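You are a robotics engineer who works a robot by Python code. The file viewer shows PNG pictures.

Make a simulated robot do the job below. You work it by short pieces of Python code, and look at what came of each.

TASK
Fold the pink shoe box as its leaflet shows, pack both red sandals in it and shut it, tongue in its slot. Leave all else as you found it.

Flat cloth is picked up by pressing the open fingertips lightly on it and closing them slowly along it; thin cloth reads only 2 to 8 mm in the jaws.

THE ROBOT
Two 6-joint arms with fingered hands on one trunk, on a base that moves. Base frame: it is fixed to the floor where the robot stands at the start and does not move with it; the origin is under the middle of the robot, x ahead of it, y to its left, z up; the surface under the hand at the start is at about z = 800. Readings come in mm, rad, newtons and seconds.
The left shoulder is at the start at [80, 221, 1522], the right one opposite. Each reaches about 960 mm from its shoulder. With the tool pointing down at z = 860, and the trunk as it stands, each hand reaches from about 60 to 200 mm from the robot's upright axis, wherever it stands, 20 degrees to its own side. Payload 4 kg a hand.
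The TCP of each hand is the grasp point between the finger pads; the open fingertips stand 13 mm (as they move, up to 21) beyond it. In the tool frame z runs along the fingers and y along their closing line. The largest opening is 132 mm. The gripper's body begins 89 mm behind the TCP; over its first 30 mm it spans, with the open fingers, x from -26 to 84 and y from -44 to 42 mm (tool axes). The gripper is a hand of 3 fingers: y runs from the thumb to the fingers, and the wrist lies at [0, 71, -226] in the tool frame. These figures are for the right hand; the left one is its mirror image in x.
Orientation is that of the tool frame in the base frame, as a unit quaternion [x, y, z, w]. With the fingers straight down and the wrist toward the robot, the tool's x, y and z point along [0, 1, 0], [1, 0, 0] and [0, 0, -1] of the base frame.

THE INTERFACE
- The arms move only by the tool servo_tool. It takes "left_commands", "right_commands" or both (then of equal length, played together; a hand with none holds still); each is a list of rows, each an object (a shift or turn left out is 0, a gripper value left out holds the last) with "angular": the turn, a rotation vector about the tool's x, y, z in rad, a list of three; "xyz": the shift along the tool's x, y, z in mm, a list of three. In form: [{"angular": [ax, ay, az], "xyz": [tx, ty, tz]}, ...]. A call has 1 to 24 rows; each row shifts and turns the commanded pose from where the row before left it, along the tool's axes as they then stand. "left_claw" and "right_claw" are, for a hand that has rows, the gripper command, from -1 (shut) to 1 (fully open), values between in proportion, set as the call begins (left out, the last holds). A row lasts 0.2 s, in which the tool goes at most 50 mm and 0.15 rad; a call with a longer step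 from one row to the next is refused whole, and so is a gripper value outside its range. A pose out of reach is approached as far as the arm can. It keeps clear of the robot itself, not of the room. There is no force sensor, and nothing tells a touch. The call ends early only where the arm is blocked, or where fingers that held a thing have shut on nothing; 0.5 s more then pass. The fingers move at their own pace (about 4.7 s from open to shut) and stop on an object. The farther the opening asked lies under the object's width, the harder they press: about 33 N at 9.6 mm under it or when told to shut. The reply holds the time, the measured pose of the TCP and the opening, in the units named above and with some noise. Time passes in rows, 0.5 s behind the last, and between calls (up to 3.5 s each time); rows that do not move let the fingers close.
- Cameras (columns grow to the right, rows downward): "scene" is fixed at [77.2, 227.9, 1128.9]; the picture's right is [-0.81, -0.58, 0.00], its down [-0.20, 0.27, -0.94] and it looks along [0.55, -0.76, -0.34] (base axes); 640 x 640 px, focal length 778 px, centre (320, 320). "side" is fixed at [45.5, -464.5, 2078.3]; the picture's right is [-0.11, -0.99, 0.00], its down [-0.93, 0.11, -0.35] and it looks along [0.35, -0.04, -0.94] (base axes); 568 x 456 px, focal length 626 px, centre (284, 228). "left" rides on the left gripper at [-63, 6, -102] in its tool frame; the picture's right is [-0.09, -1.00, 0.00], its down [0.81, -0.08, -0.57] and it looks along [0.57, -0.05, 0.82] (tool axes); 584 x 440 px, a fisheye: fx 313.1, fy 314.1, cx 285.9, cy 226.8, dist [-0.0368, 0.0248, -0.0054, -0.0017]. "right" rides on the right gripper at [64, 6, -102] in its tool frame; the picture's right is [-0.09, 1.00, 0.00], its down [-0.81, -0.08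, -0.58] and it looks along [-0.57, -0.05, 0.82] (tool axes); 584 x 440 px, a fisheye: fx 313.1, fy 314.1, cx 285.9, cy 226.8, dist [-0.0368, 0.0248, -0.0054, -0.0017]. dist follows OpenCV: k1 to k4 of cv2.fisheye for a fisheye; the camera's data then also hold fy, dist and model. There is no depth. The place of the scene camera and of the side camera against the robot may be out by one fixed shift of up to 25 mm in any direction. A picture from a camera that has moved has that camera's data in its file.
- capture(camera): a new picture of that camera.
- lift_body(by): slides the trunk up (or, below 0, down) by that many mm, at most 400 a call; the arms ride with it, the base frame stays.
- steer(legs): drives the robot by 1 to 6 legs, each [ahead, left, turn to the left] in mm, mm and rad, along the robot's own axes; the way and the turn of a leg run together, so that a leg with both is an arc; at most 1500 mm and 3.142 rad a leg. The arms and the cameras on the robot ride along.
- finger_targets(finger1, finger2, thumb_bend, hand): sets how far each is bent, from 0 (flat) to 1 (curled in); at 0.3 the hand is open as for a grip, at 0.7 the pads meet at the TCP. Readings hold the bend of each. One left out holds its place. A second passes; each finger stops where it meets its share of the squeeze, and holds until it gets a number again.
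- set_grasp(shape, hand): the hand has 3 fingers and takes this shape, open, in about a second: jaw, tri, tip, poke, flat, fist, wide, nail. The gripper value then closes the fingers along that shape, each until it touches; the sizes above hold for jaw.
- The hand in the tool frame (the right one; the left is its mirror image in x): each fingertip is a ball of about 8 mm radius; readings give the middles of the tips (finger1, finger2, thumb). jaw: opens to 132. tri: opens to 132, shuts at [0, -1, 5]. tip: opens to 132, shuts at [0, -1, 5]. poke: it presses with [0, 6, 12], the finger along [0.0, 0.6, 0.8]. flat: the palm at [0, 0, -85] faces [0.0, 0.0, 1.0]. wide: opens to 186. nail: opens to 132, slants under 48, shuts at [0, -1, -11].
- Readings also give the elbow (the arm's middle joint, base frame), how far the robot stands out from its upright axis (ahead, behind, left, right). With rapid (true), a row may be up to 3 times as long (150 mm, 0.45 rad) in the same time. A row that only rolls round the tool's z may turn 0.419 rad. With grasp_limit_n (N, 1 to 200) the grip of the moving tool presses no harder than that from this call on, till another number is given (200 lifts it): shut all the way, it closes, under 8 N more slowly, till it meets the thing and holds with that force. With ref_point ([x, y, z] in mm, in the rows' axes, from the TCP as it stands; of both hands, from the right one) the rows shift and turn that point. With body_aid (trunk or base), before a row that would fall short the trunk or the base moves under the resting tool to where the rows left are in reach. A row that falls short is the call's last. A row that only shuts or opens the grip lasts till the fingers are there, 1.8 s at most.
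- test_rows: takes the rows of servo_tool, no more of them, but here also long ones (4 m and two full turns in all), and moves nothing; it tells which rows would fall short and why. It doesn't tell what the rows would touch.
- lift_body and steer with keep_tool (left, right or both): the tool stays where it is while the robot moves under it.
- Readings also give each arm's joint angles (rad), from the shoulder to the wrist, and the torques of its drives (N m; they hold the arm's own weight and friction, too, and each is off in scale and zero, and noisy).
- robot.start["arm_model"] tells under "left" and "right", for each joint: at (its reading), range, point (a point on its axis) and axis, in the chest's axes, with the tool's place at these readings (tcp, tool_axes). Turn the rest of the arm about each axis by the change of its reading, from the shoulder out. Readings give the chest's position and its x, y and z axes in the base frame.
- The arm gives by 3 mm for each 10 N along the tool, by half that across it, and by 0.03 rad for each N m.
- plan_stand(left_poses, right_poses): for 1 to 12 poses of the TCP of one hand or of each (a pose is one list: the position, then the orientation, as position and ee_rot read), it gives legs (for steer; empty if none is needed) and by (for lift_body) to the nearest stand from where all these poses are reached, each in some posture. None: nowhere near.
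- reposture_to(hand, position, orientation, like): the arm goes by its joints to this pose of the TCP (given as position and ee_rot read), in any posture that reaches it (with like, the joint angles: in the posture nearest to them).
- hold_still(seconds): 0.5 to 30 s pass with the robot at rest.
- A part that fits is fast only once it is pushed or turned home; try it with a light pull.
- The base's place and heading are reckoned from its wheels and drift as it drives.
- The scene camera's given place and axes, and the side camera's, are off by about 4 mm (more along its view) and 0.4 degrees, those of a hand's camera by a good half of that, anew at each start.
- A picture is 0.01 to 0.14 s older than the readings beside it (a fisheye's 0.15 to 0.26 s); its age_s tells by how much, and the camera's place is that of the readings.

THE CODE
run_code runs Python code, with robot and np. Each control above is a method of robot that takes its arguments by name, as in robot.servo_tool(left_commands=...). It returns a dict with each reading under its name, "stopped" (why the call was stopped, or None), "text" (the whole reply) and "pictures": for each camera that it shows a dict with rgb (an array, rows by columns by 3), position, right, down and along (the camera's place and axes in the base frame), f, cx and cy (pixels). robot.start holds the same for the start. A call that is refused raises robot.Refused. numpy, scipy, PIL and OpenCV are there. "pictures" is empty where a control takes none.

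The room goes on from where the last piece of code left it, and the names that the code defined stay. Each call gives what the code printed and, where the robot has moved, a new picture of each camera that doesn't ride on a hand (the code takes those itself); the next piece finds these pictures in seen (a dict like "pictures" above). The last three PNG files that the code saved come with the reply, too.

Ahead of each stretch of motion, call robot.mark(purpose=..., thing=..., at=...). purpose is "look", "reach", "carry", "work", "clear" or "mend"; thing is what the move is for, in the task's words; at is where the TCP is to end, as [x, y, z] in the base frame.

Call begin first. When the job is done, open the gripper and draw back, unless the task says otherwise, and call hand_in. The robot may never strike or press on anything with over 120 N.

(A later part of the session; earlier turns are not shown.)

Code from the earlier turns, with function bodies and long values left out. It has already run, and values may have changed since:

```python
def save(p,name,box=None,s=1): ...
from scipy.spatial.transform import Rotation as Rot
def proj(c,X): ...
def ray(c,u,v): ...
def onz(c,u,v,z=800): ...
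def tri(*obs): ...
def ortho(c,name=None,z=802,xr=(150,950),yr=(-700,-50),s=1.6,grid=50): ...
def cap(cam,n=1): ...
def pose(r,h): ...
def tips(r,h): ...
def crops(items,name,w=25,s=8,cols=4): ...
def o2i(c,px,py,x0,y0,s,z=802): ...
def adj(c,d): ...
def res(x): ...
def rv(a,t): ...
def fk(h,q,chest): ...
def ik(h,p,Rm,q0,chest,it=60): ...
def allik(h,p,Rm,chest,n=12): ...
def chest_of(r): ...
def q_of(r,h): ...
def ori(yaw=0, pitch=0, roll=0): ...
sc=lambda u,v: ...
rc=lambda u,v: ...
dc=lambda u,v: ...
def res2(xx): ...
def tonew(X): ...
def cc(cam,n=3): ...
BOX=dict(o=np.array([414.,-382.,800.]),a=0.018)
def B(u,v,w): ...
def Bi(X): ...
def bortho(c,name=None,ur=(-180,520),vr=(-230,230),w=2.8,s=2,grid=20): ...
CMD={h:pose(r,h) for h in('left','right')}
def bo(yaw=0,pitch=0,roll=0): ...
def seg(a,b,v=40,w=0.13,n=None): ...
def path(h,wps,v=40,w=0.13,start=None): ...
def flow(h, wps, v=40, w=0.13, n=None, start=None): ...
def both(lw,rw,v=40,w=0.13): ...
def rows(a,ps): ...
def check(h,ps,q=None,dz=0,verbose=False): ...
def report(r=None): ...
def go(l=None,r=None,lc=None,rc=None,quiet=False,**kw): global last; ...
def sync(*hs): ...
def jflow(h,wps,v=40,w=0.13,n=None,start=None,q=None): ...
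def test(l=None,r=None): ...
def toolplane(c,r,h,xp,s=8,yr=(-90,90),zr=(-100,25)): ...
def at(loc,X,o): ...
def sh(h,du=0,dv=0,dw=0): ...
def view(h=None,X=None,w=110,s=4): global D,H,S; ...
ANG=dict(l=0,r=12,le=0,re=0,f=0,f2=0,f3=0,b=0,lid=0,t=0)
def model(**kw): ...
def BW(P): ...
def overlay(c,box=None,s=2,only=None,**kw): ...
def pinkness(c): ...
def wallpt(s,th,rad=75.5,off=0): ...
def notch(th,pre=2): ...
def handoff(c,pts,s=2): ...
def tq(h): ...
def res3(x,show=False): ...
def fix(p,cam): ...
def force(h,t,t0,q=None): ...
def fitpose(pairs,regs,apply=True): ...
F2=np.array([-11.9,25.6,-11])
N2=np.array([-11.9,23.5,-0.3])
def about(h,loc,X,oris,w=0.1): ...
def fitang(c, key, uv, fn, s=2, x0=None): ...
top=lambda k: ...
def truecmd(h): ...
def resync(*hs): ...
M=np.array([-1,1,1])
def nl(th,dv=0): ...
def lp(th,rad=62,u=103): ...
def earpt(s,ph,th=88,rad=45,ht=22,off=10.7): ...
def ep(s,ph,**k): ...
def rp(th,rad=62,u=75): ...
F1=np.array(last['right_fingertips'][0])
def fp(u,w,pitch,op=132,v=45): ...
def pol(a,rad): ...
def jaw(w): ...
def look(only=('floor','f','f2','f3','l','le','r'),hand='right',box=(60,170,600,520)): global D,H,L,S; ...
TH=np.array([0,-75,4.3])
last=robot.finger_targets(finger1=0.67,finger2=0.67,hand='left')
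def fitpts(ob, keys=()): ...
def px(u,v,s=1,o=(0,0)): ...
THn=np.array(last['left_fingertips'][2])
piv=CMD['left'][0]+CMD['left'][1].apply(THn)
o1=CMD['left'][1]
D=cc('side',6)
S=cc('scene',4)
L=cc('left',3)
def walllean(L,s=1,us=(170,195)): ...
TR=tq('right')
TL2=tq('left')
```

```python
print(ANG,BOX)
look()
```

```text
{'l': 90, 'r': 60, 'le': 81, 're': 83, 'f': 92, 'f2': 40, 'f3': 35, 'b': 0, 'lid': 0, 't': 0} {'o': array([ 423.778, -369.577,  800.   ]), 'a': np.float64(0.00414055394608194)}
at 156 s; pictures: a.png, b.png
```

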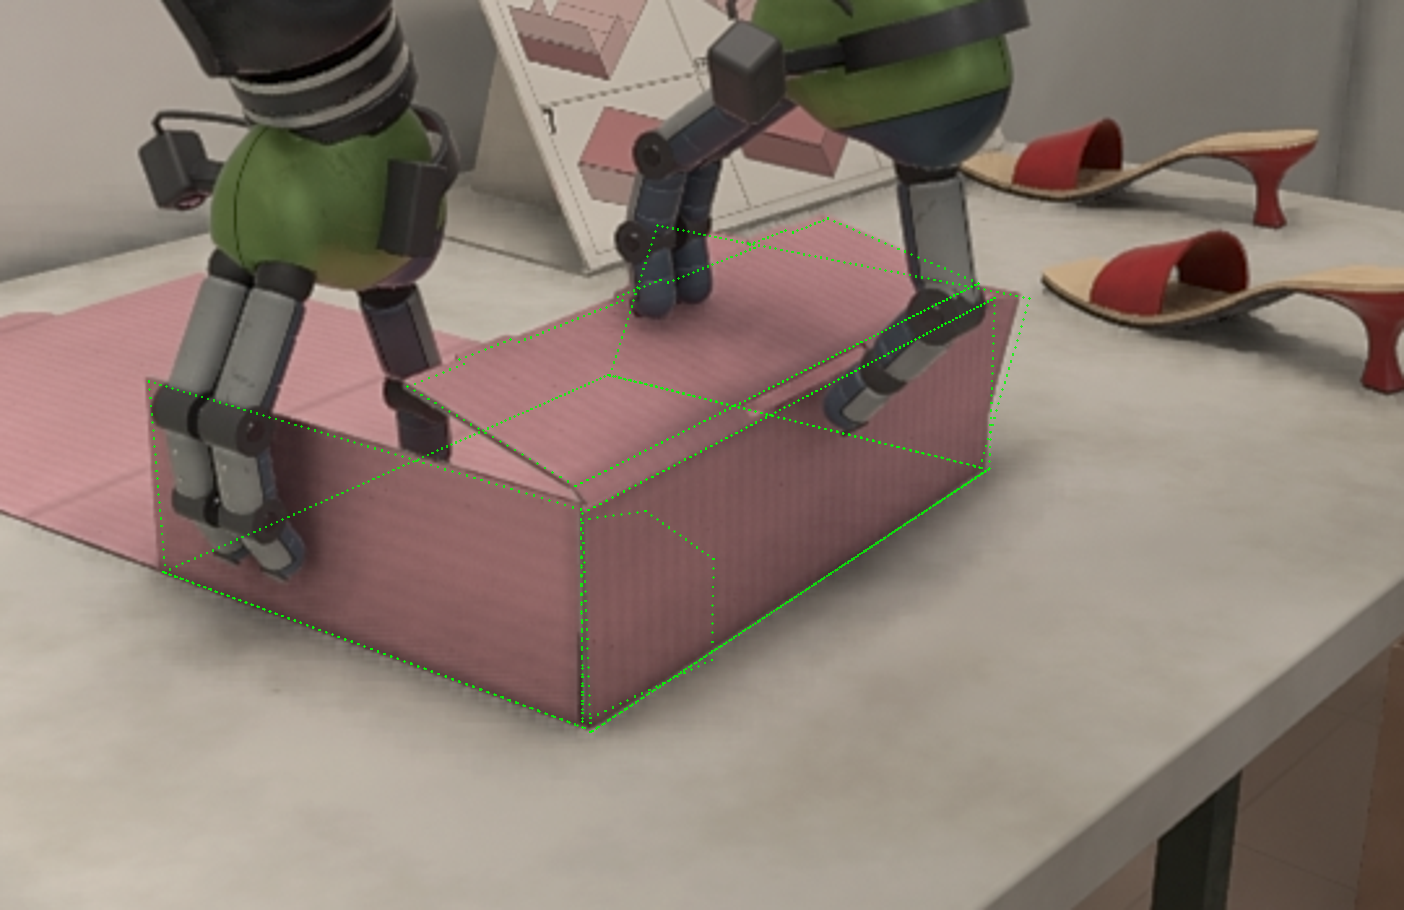

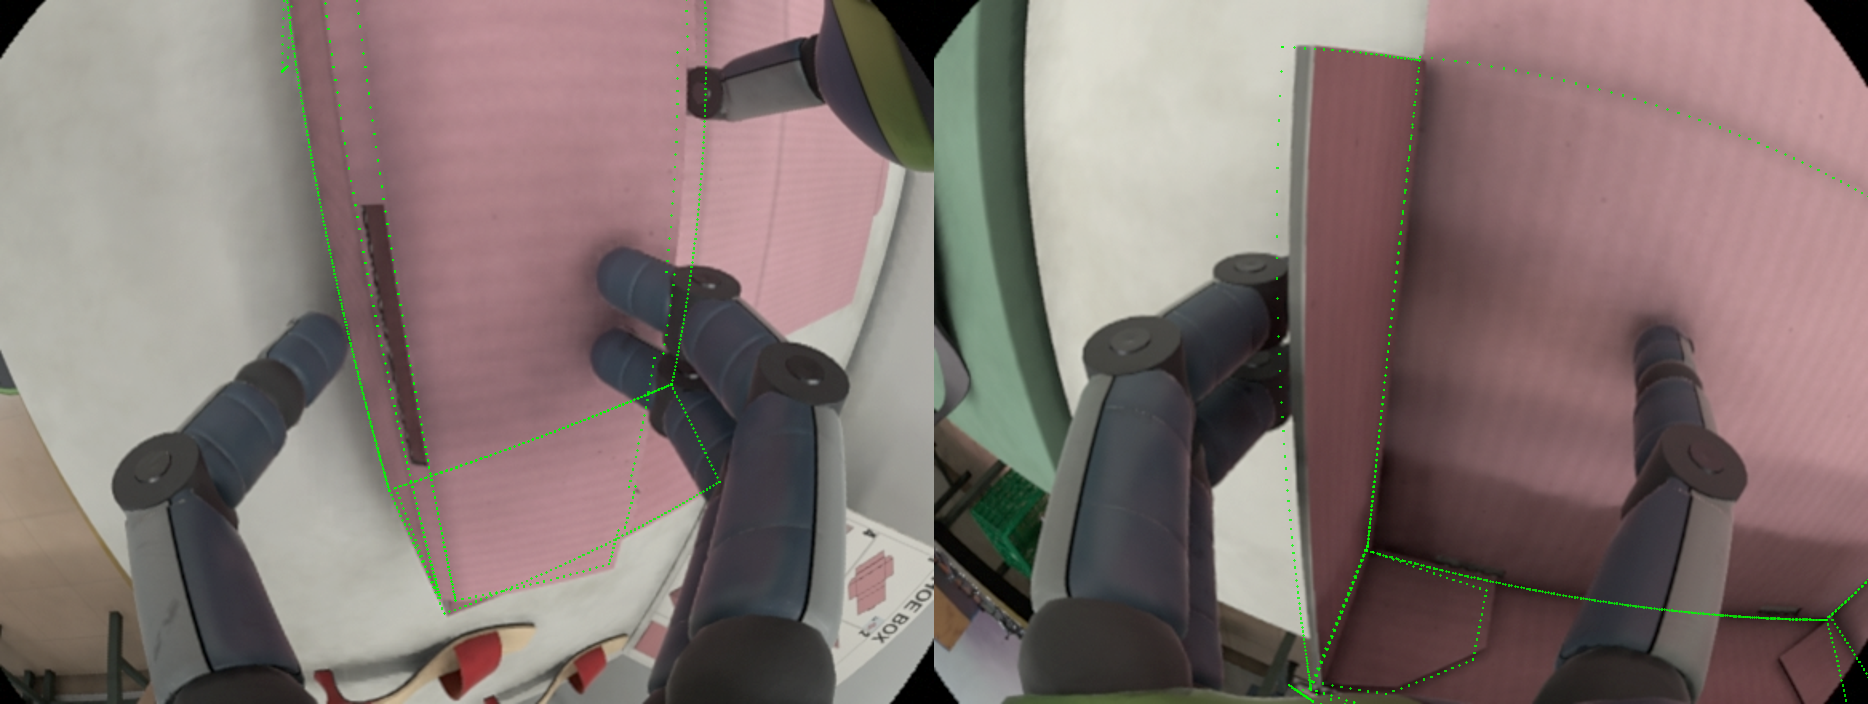

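```python
report();print(THn,piv,Bi(piv),F1,F2,N2,TH,M)
save(L,'a.png',None,2.4);save(overlay(D,s=2.4),'b.png')
```

```text
left box [137.5 132.2  32. ] err [ 3.1 -0.9  5. ] [-1.5 -0.4  0.2] w 77.6 tips [[149.8, 145.7, 31.0], [125.0, 145.9, 29.8], [137.4, 56.6, 8.6]] 
   q [-0.11   0.393  0.934  0.449 -1.297  1.56 ] tq [-0.59 12.06  2.99 -1.12  0.11  0.15] bend [0.67, 0.67, 0.26]
right box [20.4  8.5 94.2] err [ 0.6 -1.5  1.3] [ 0.  -0.7  0.5] w 62.7 tips [[60.6, 20.9, 103.5], [59.2, -3.5, 104.0], [-14.9, 7.8, 77.2]] 
   q [-0.606  0.171  1.428  0.185 -1.862  0.621] tq [ 1.23 10.63  5.36 -0.3   0.39  0.21] bend [0.5, 0.51, 0.52]
t 155.9 chest [-18.7, -393.8, 1521.5] stopped None
[ -0.3 -79.1   2.8] [ 557.371 -310.815  802.562] [133.835  58.208   2.562] [11.7 18.   5.5] [-11.9  25.6 -11. ] [-11.9  23.5  -0.3] [  0.  -75.    4.3] [-1  1  1]
at 156 s; pictures: a.png, b.png
```

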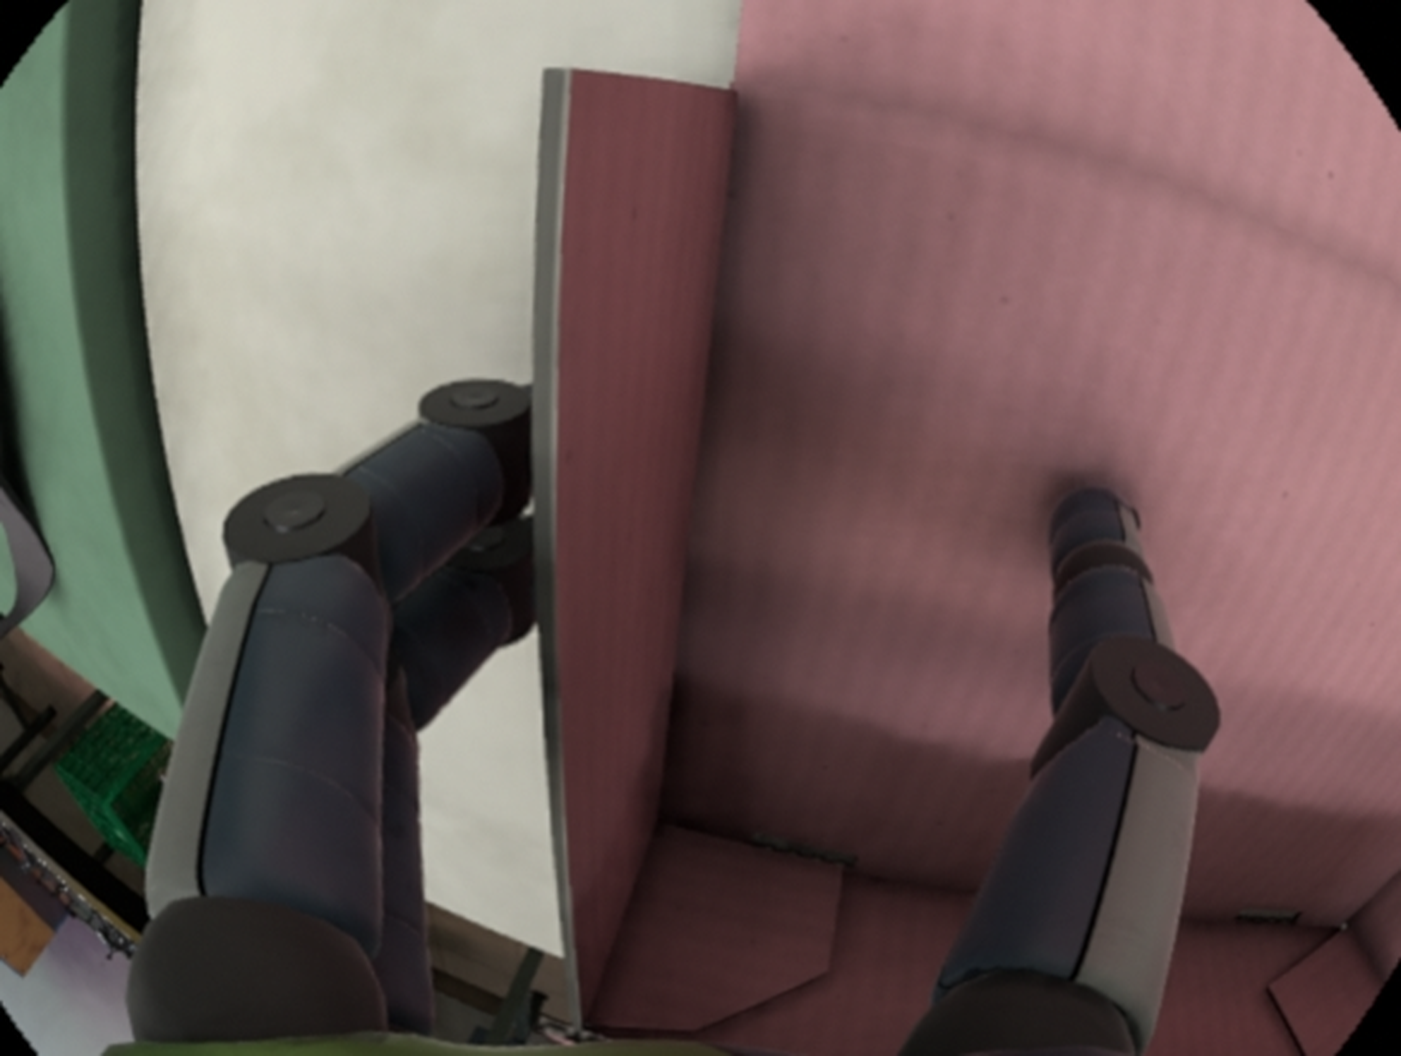

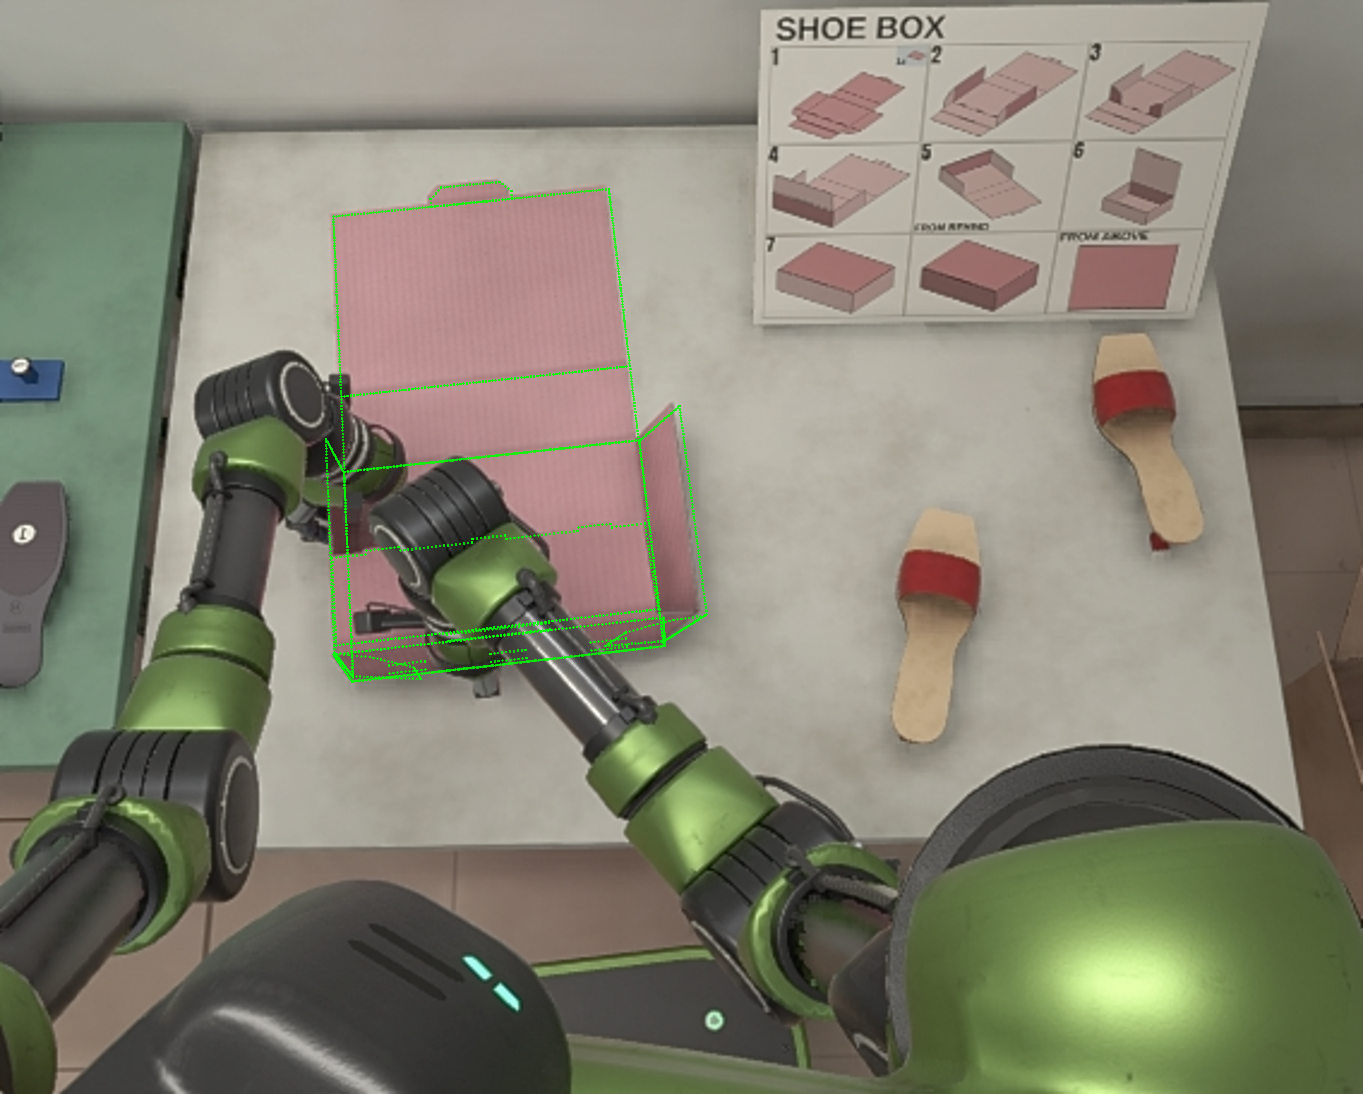

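```python
robot.mark(purpose='work',thing='inner front wall of the pink shoe box',at=fp(61,80,-17,60,v=10)[0].tolist())
p,o=CMD['left'];pv=p+o.apply(THn)
lw=[at(THn,pv,o*Rot.from_euler('x',1.5,degrees=True))]
print(Bi(lw[0][0])-Bi(p))
t0=tq('right')
rw=path('right',[fp(59,94,-19,60,v=10),fp(61,80,-17,60,v=10)],v=6)
check('right',rw)
go(l=path('left',lw),r=rw)
print(force('right',tq('right'),t0))
ANG.update(f2=50,f3=45)
look()
```

```text
[ 0.007  0.639 -1.971]
right 5 bad [] 
  min [-0.59  0.2   1.27  0.2  -1.87  0.6 ] max [-0.58  0.24  1.38  0.22 -1.85  0.62] end [-0.58  0.24  1.27  0.22 -1.85  0.6 ] step [0.01 0.01 0.03 0.01 0.01 0.01]
left box [136.3 132.8  30.4] err [ 1.9 -1.   5.4] [-1.5 -0.4  0.2] w 77.2 tips [[148.3, 146.9, 28.0], [123.8, 146.5, 27.8], [136.2, 56.6, 9.0]] 
   q [-0.098  0.389  0.932  0.473 -1.299  1.543] tq [-0.14 11.02  3.13 -1.11  0.06  0.08] bend [0.67, 0.67, 0.26]
right box [25.1  8.8 76.4] err [ 1.8 -1.2  2.9] [-0.  -0.6  0.1] w 59.4 tips [[63.6, 20.6, 81.8], [63.0, -2.8, 82.6], [-11.4, 8.3, 61.9]] 
   q [-0.581  0.23   1.3    0.218 -1.859  0.6  ] tq [-0.38  9.85  4.79  0.6  -0.06 -0.07] bend [0.52, 0.52, 0.52]
t 157.6 chest [-18.2, -393.0, 1521.7] stopped None
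[ 3.5 -2.2 -0.2]
at 158 s; pictures: scene, side, a.png, b.png
```

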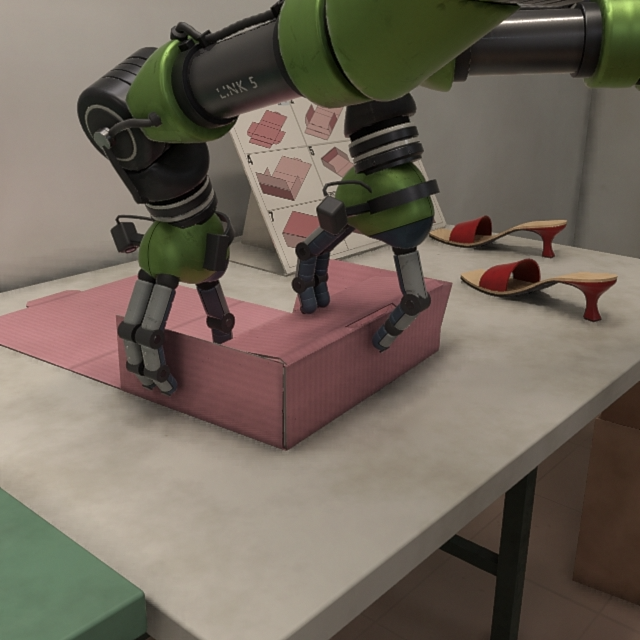

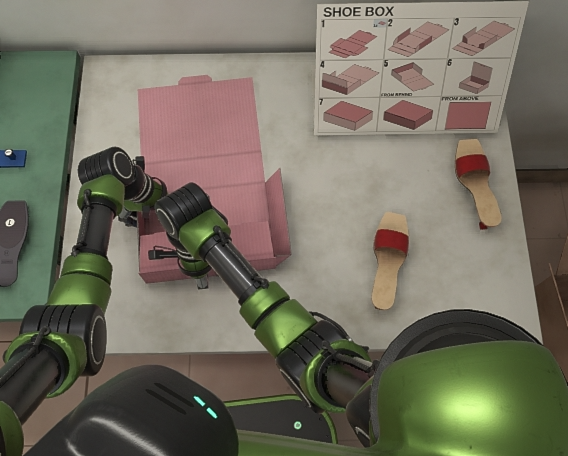

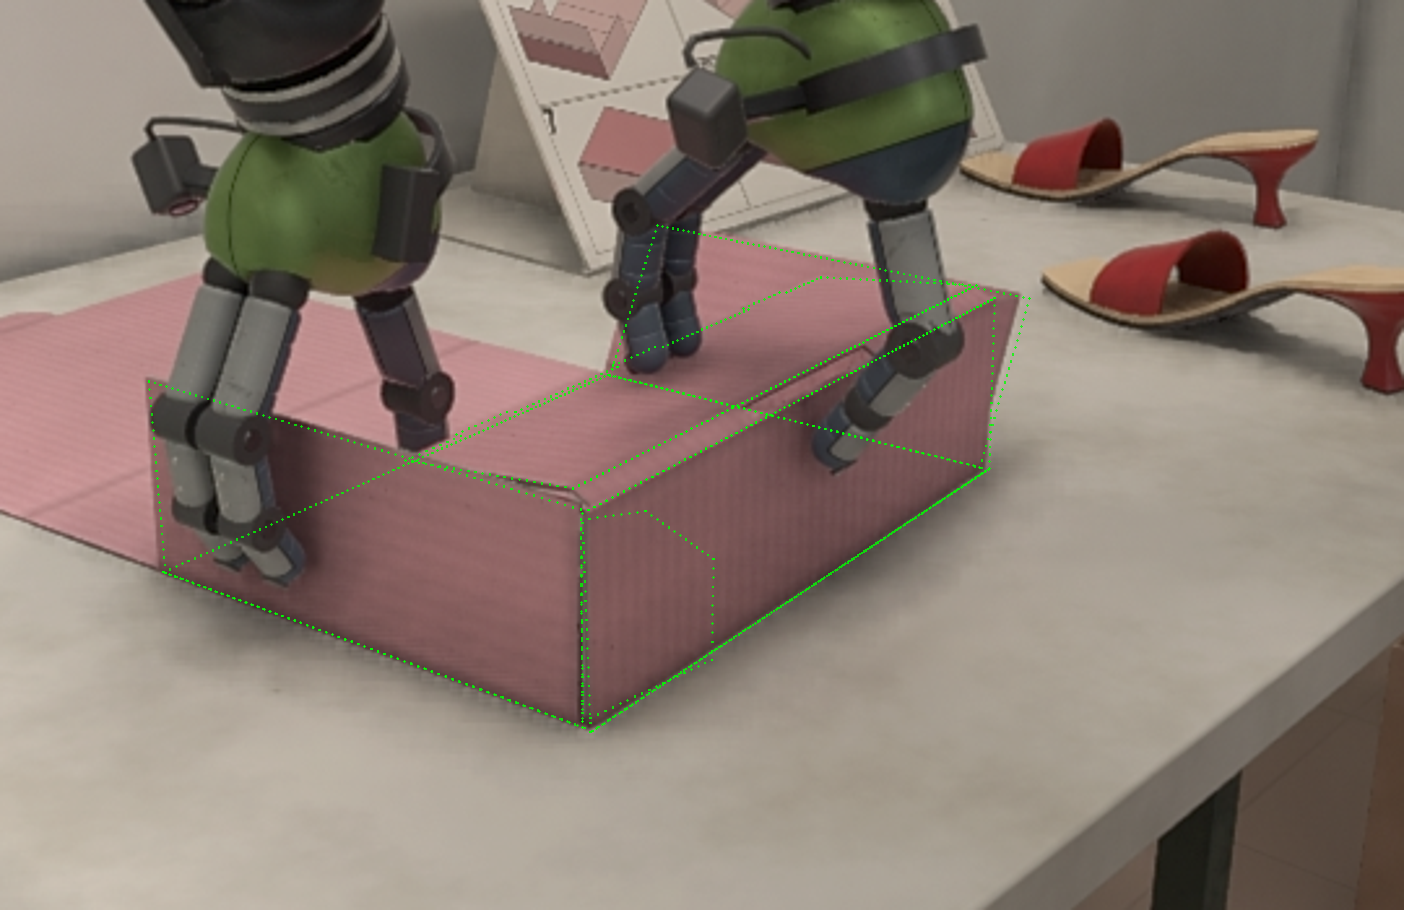

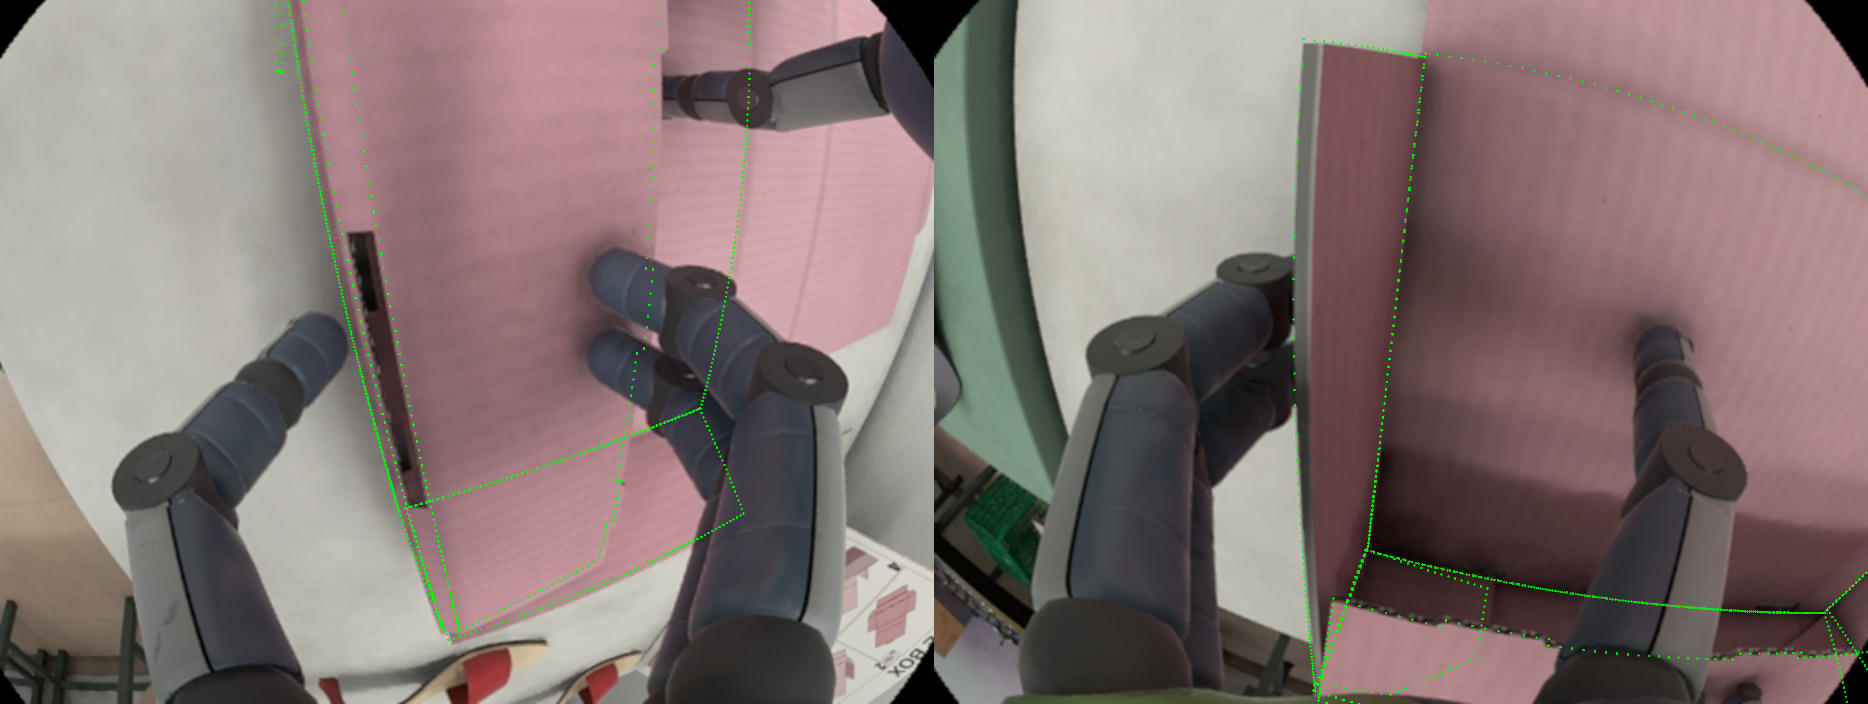

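```python
robot.mark(purpose='work',thing='inner front wall of the pink shoe box',at=fp(44,46,-10,40,v=10)[0].tolist())
rw=path('right',[fp(58,58,-12,54,v=10)],v=6)
go(r=rw,rc=54,quiet=True)
print(force('right',tq('right'),t0))
rw=path('right',[fp(44,46,-10,40,v=10)],v=6)
go(r=rw,rc=40)
print(force('right',tq('right'),t0))
ANG.update(f2=72,f3=70)
look()
```

```text
[ 2.8  0.  -2.3]
left box [136.8 132.8  30.1] err [ 2.4 -1.   5.1] [-1.5 -0.3  0. ] w 77.2 tips [[148.8, 146.9, 27.6], [124.3, 146.5, 27.6], [136.4, 56.6, 8.7]] 
   q [-0.096  0.391  0.929  0.476 -1.302  1.534] tq [-0.85 10.98  2.9  -1.09  0.29  0.15] bend [0.67, 0.67, 0.26]
right box [18.4 10.2 48.3] err [2.8 0.2 2.4] [-0.  -0.9 -0.1] w 47.6 tips [[50.6, 21.7, 49.3], [50.4, -2.1, 49.8], [-9.8, 10.5, 39.9]] 
   q [-0.557  0.305  1.107  0.269 -1.845  0.567] tq [-1.02  9.48  4.65  0.58 -0.5   0.1 ] bend [0.56, 0.56, 0.56]
t 160.0 chest [-17.7, -392.5, 1521.7] stopped None
[ 5.2 -1.7 -2. ]
at 161 s; pictures: scene, side, a.png, b.png
```

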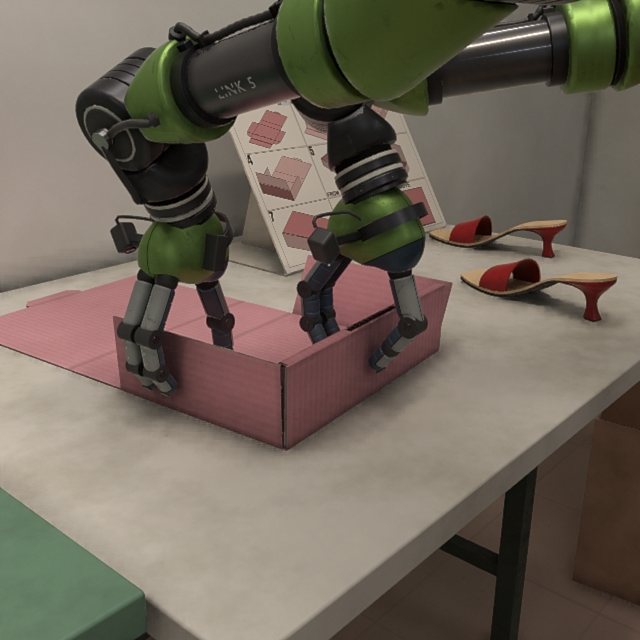

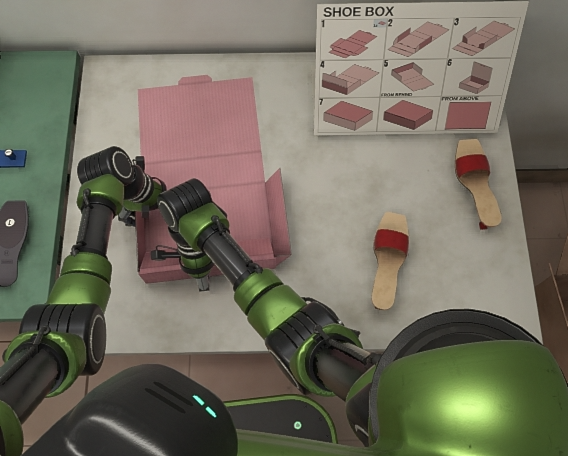

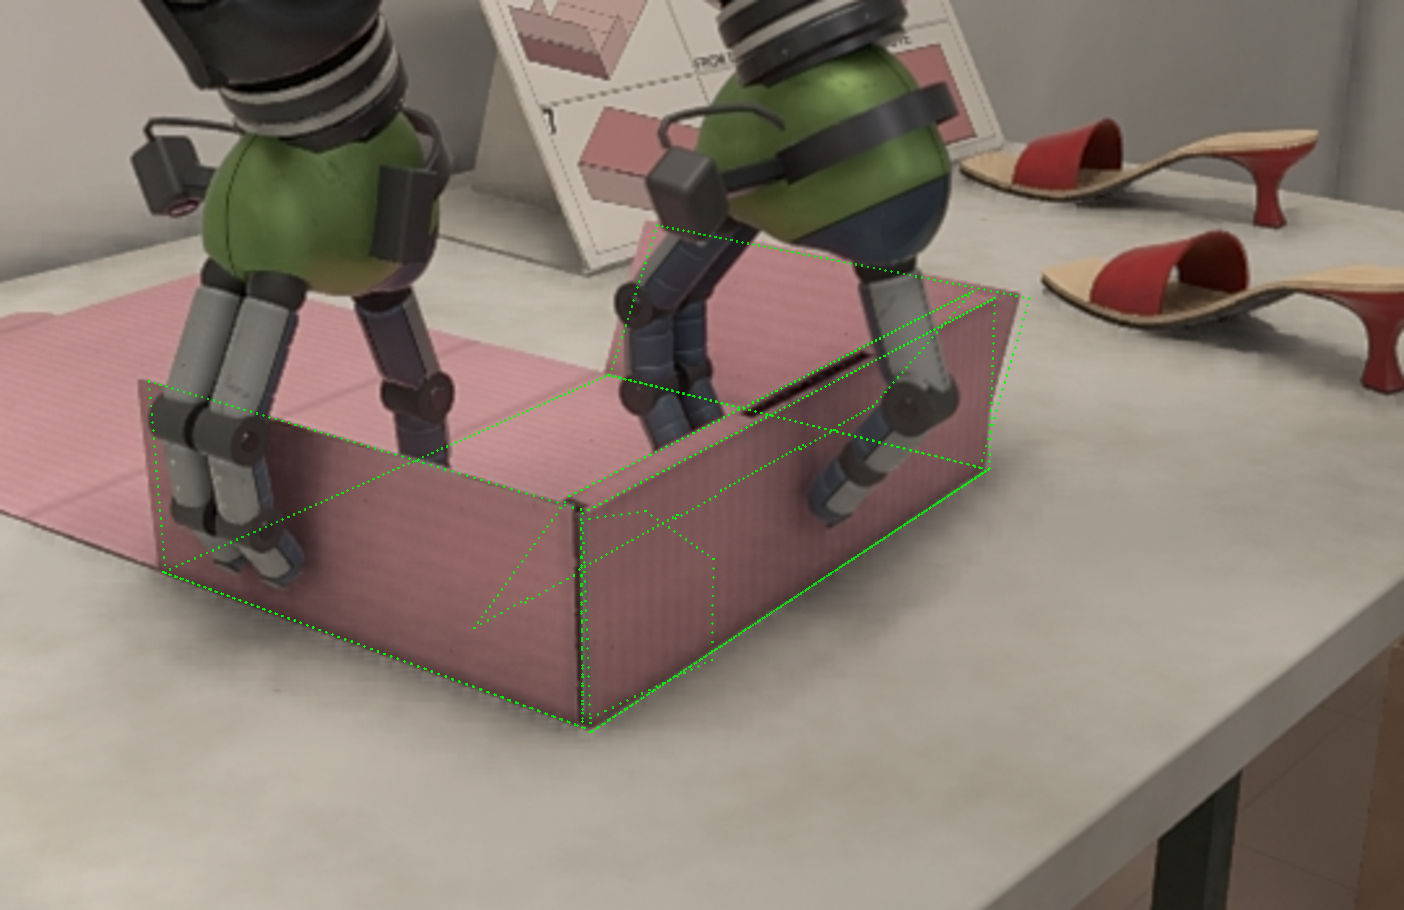

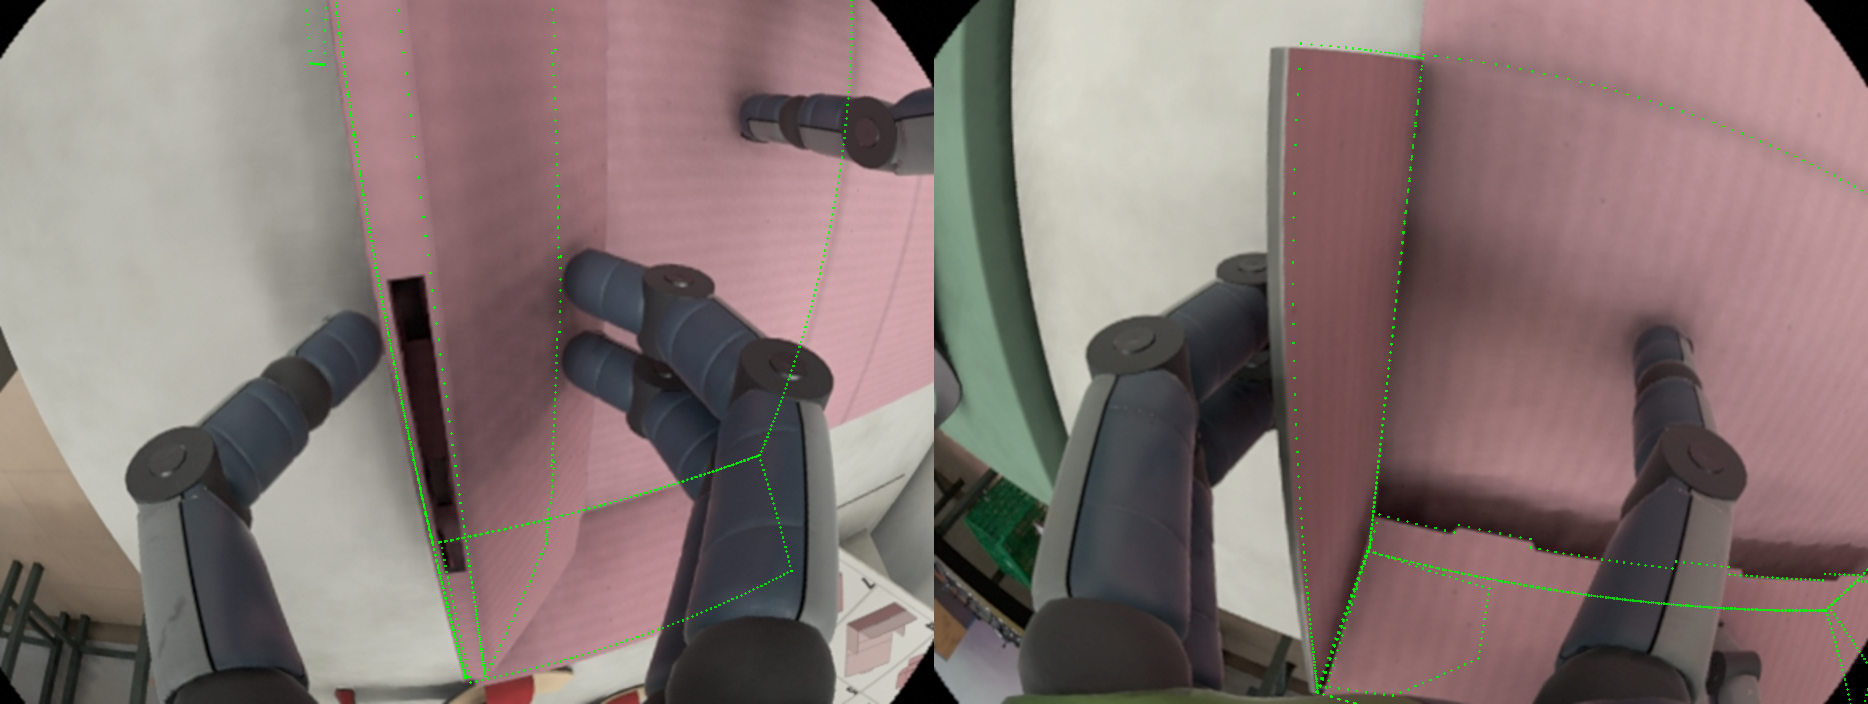

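```python
robot.mark(purpose='work',thing='inner front wall of the pink shoe box',at=fp(29,41,-9,25,v=10)[0].tolist())
rw=path('right',[fp(29,41,-9,25,v=10)],v=1.5)
check('right',rw)
go(r=rw,rc=25)
print(force('right',tq('right'),t0))
ANG.update(f2=82,f3=80,l=87)
look()
```

```text
right 6 bad [] 
  min [-0.55  0.31  1.07  0.28 -1.85  0.56] max [-0.55  0.32  1.08  0.29 -1.84  0.56] end [-0.55  0.31  1.07  0.29 -1.85  0.56] step [0. 0. 0. 0. 0. 0.]
left box [136.8 132.8  30. ] err [ 2.4 -1.   5. ] [-1.6 -0.2  0. ] w 77.2 tips [[148.8, 146.9, 27.5], [124.3, 146.5, 27.5], [136.3, 56.6, 8.7]] 
   q [-0.096  0.391  0.93   0.478 -1.304  1.534] tq [-0.01 11.71  2.72 -0.96  0.34 -0.1 ] bend [0.67, 0.67, 0.26]
right box [11.5  9.5 43.7] err [ 3.5 -0.5  1.2] [ 0.2 -0.5  0.1] w 38.4 tips [[40.2, 21.3, 43.3], [39.6, -2.7, 43.4], [-12.4, 9.9, 36.4]] 
   q [-0.559  0.304  1.098  0.283 -1.852  0.565] tq [-1.04  8.79  4.49  0.93 -1.28  0.06] bend [0.58, 0.58, 0.59]
t 163.2 chest [-17.9, -392.9, 1522.3] stopped None
[ 8.1 -0.8 -4.9]
at 166 s; pictures: scene, side, a.png, b.png
```

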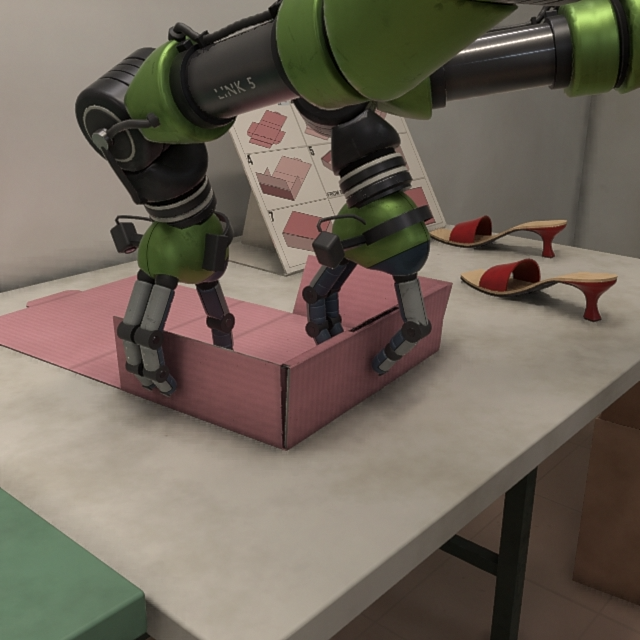

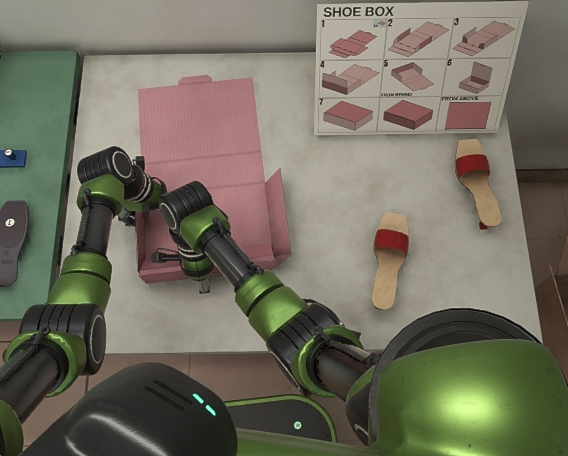

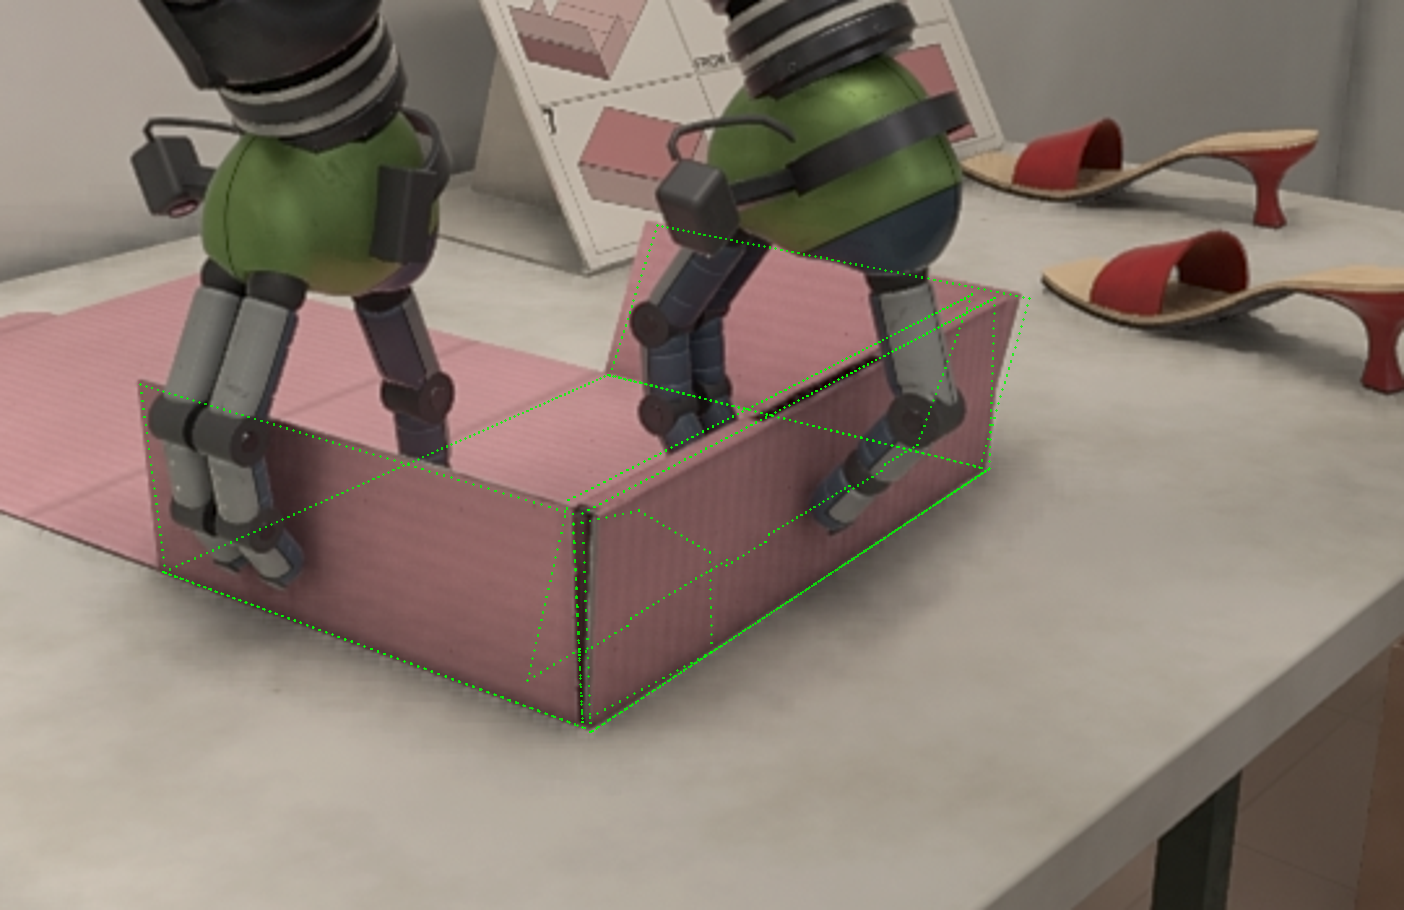

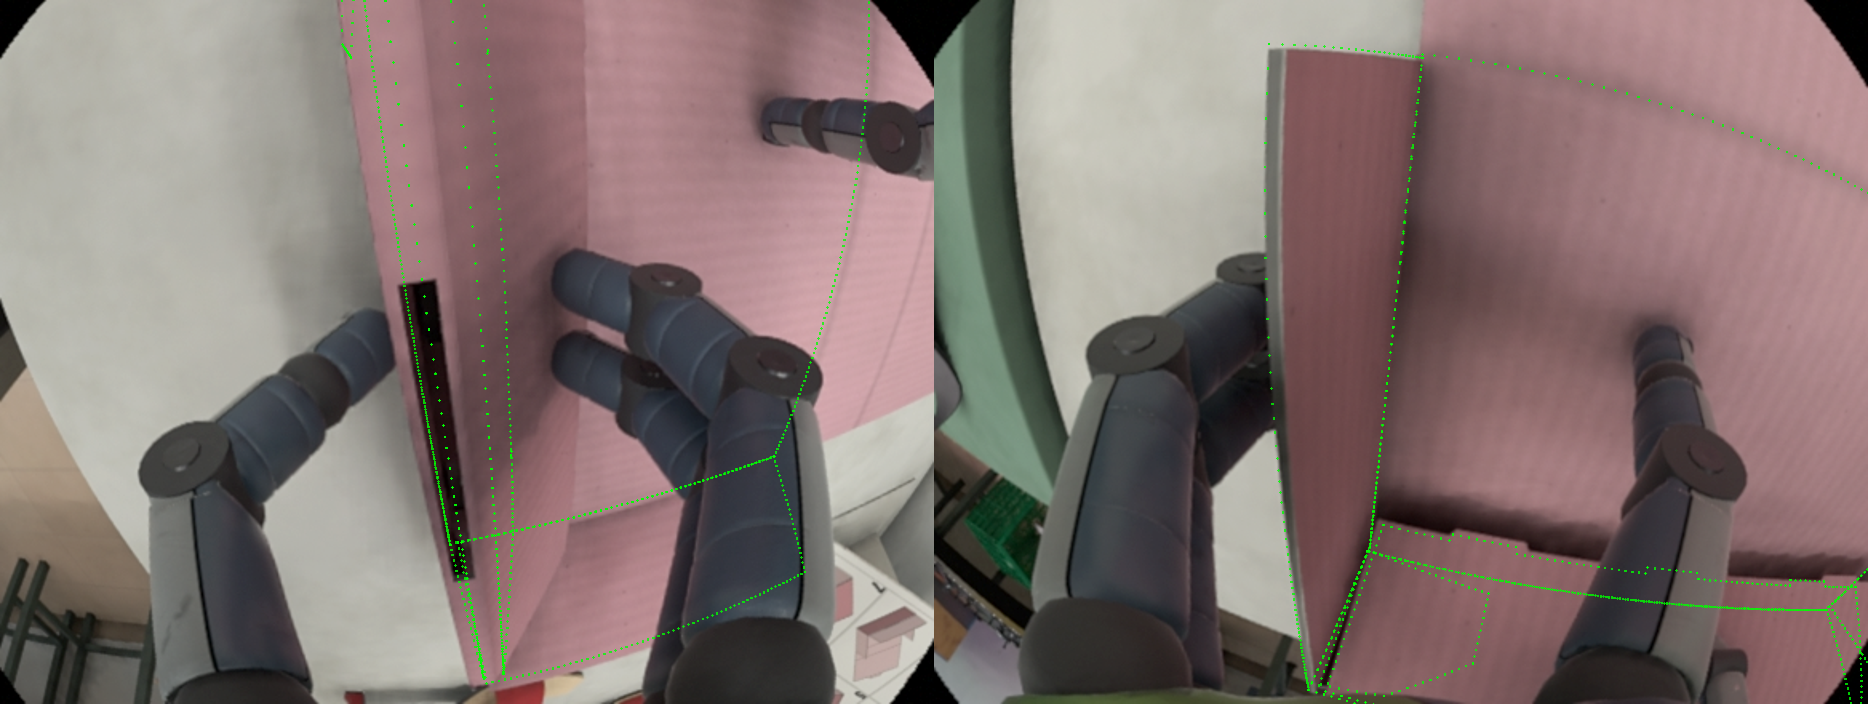

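```python
tg=fp(29,32,-9,20,v=10)
robot.mark(purpose='work',thing='inner front wall of the pink shoe box',at=tg[0].tolist())
rw=path('right',[tg],v=2)
check('right',rw)
go(r=rw,rc=10,grasp_limit_n=200)
print(force('right',tq('right'),t0));print(last['text'][:900])
look()
```

```text
right 5 bad [] 
  min [-0.55  0.32  1.02  0.28 -1.84  0.55] max [-0.55  0.33  1.06  0.28 -1.81  0.56] end [-0.55  0.33  1.02  0.28 -1.81  0.55] step [0.   0.   0.01 0.   0.01 0.  ]
left box [136.5 132.8  30.1] err [ 2.1 -1.   5.1] [-1.6 -0.3  0.1] w 77.3 tips [[148.5, 146.9, 27.6], [124.0, 146.5, 27.5], [136.2, 56.6, 8.8]] 
   q [-0.096  0.391  0.929  0.476 -1.3    1.534] tq [-0.31 12.34  2.38 -0.96  0.04  0.06] bend [0.67, 0.67, 0.26]
right box [11.4  9.6 37.2] err [ 0.9 -0.4  3.3] [ 0.2 -0.3  0.2] w 31.1 tips [[34.0, 21.4, 36.5], [34.1, -2.8, 37.0], [-8.7, 9.7, 30.5]] 
   q [-0.557  0.318  1.051  0.281 -1.824  0.553] tq [-0.1  11.44  5.    0.22 -0.01  0.01] bend [0.62, 0.62, 0.61]
t 167.5 chest [-18.1, -392.1, 1522.1] stopped None
[ 2.3 -1.5 -1.9]
time: 167.5
left_position: [559.7, -236.2, 830.1]
left_ee_rot: [0.002, 0.993, 0.118, 0.003]
left_grip_width: 77.3
left_shape: fingers
left_bend: [0.67, 0.67, 0.26]
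left_fingertips: [[-11.9, 13.2, 5.8], [12.6, 12.6, 5.6], [-0.3, -79.1, 2.8]]
left_joint angles: [-0.096, 0.391, 0.0, 0.929, 0.476, -1.3, 1.534]
left_joint torques: [-0.31, 12.34, -0.51, 2.38, -0.96, 0.04, 0.06]
left_elbow: [238.8, -190.9, 1186.8]
right_position: [435.1, -359.9, 837.2]
right_ee_rot: [0.702, 0.707, 0.059, 0.056]
right_grip_width: 31.1
right_shape: jaw
right_bend: [0.62, 0.62, 0.61]
right_fingertips: [[11.7, 22.3, 4.4], [-12.5, 22.4, 3.8], [0.1, -20.9, 3.4]]
right_joint angles: [-0.557, 0.318, 0.0, 1.051, 0.281, -1.824, 0.553]
right_joint torques: [-0.1, 11.44, -0.21, 5.0, 0.22, -0.01, 0.01]
right_elbow: [194.5, -533.9, 1177.5]
right joints allow a turn about the tool's z of: [2.269, -3.665]
trunk travel left (do
at 168 s; pictures: scene, side, a.png, b.png
```

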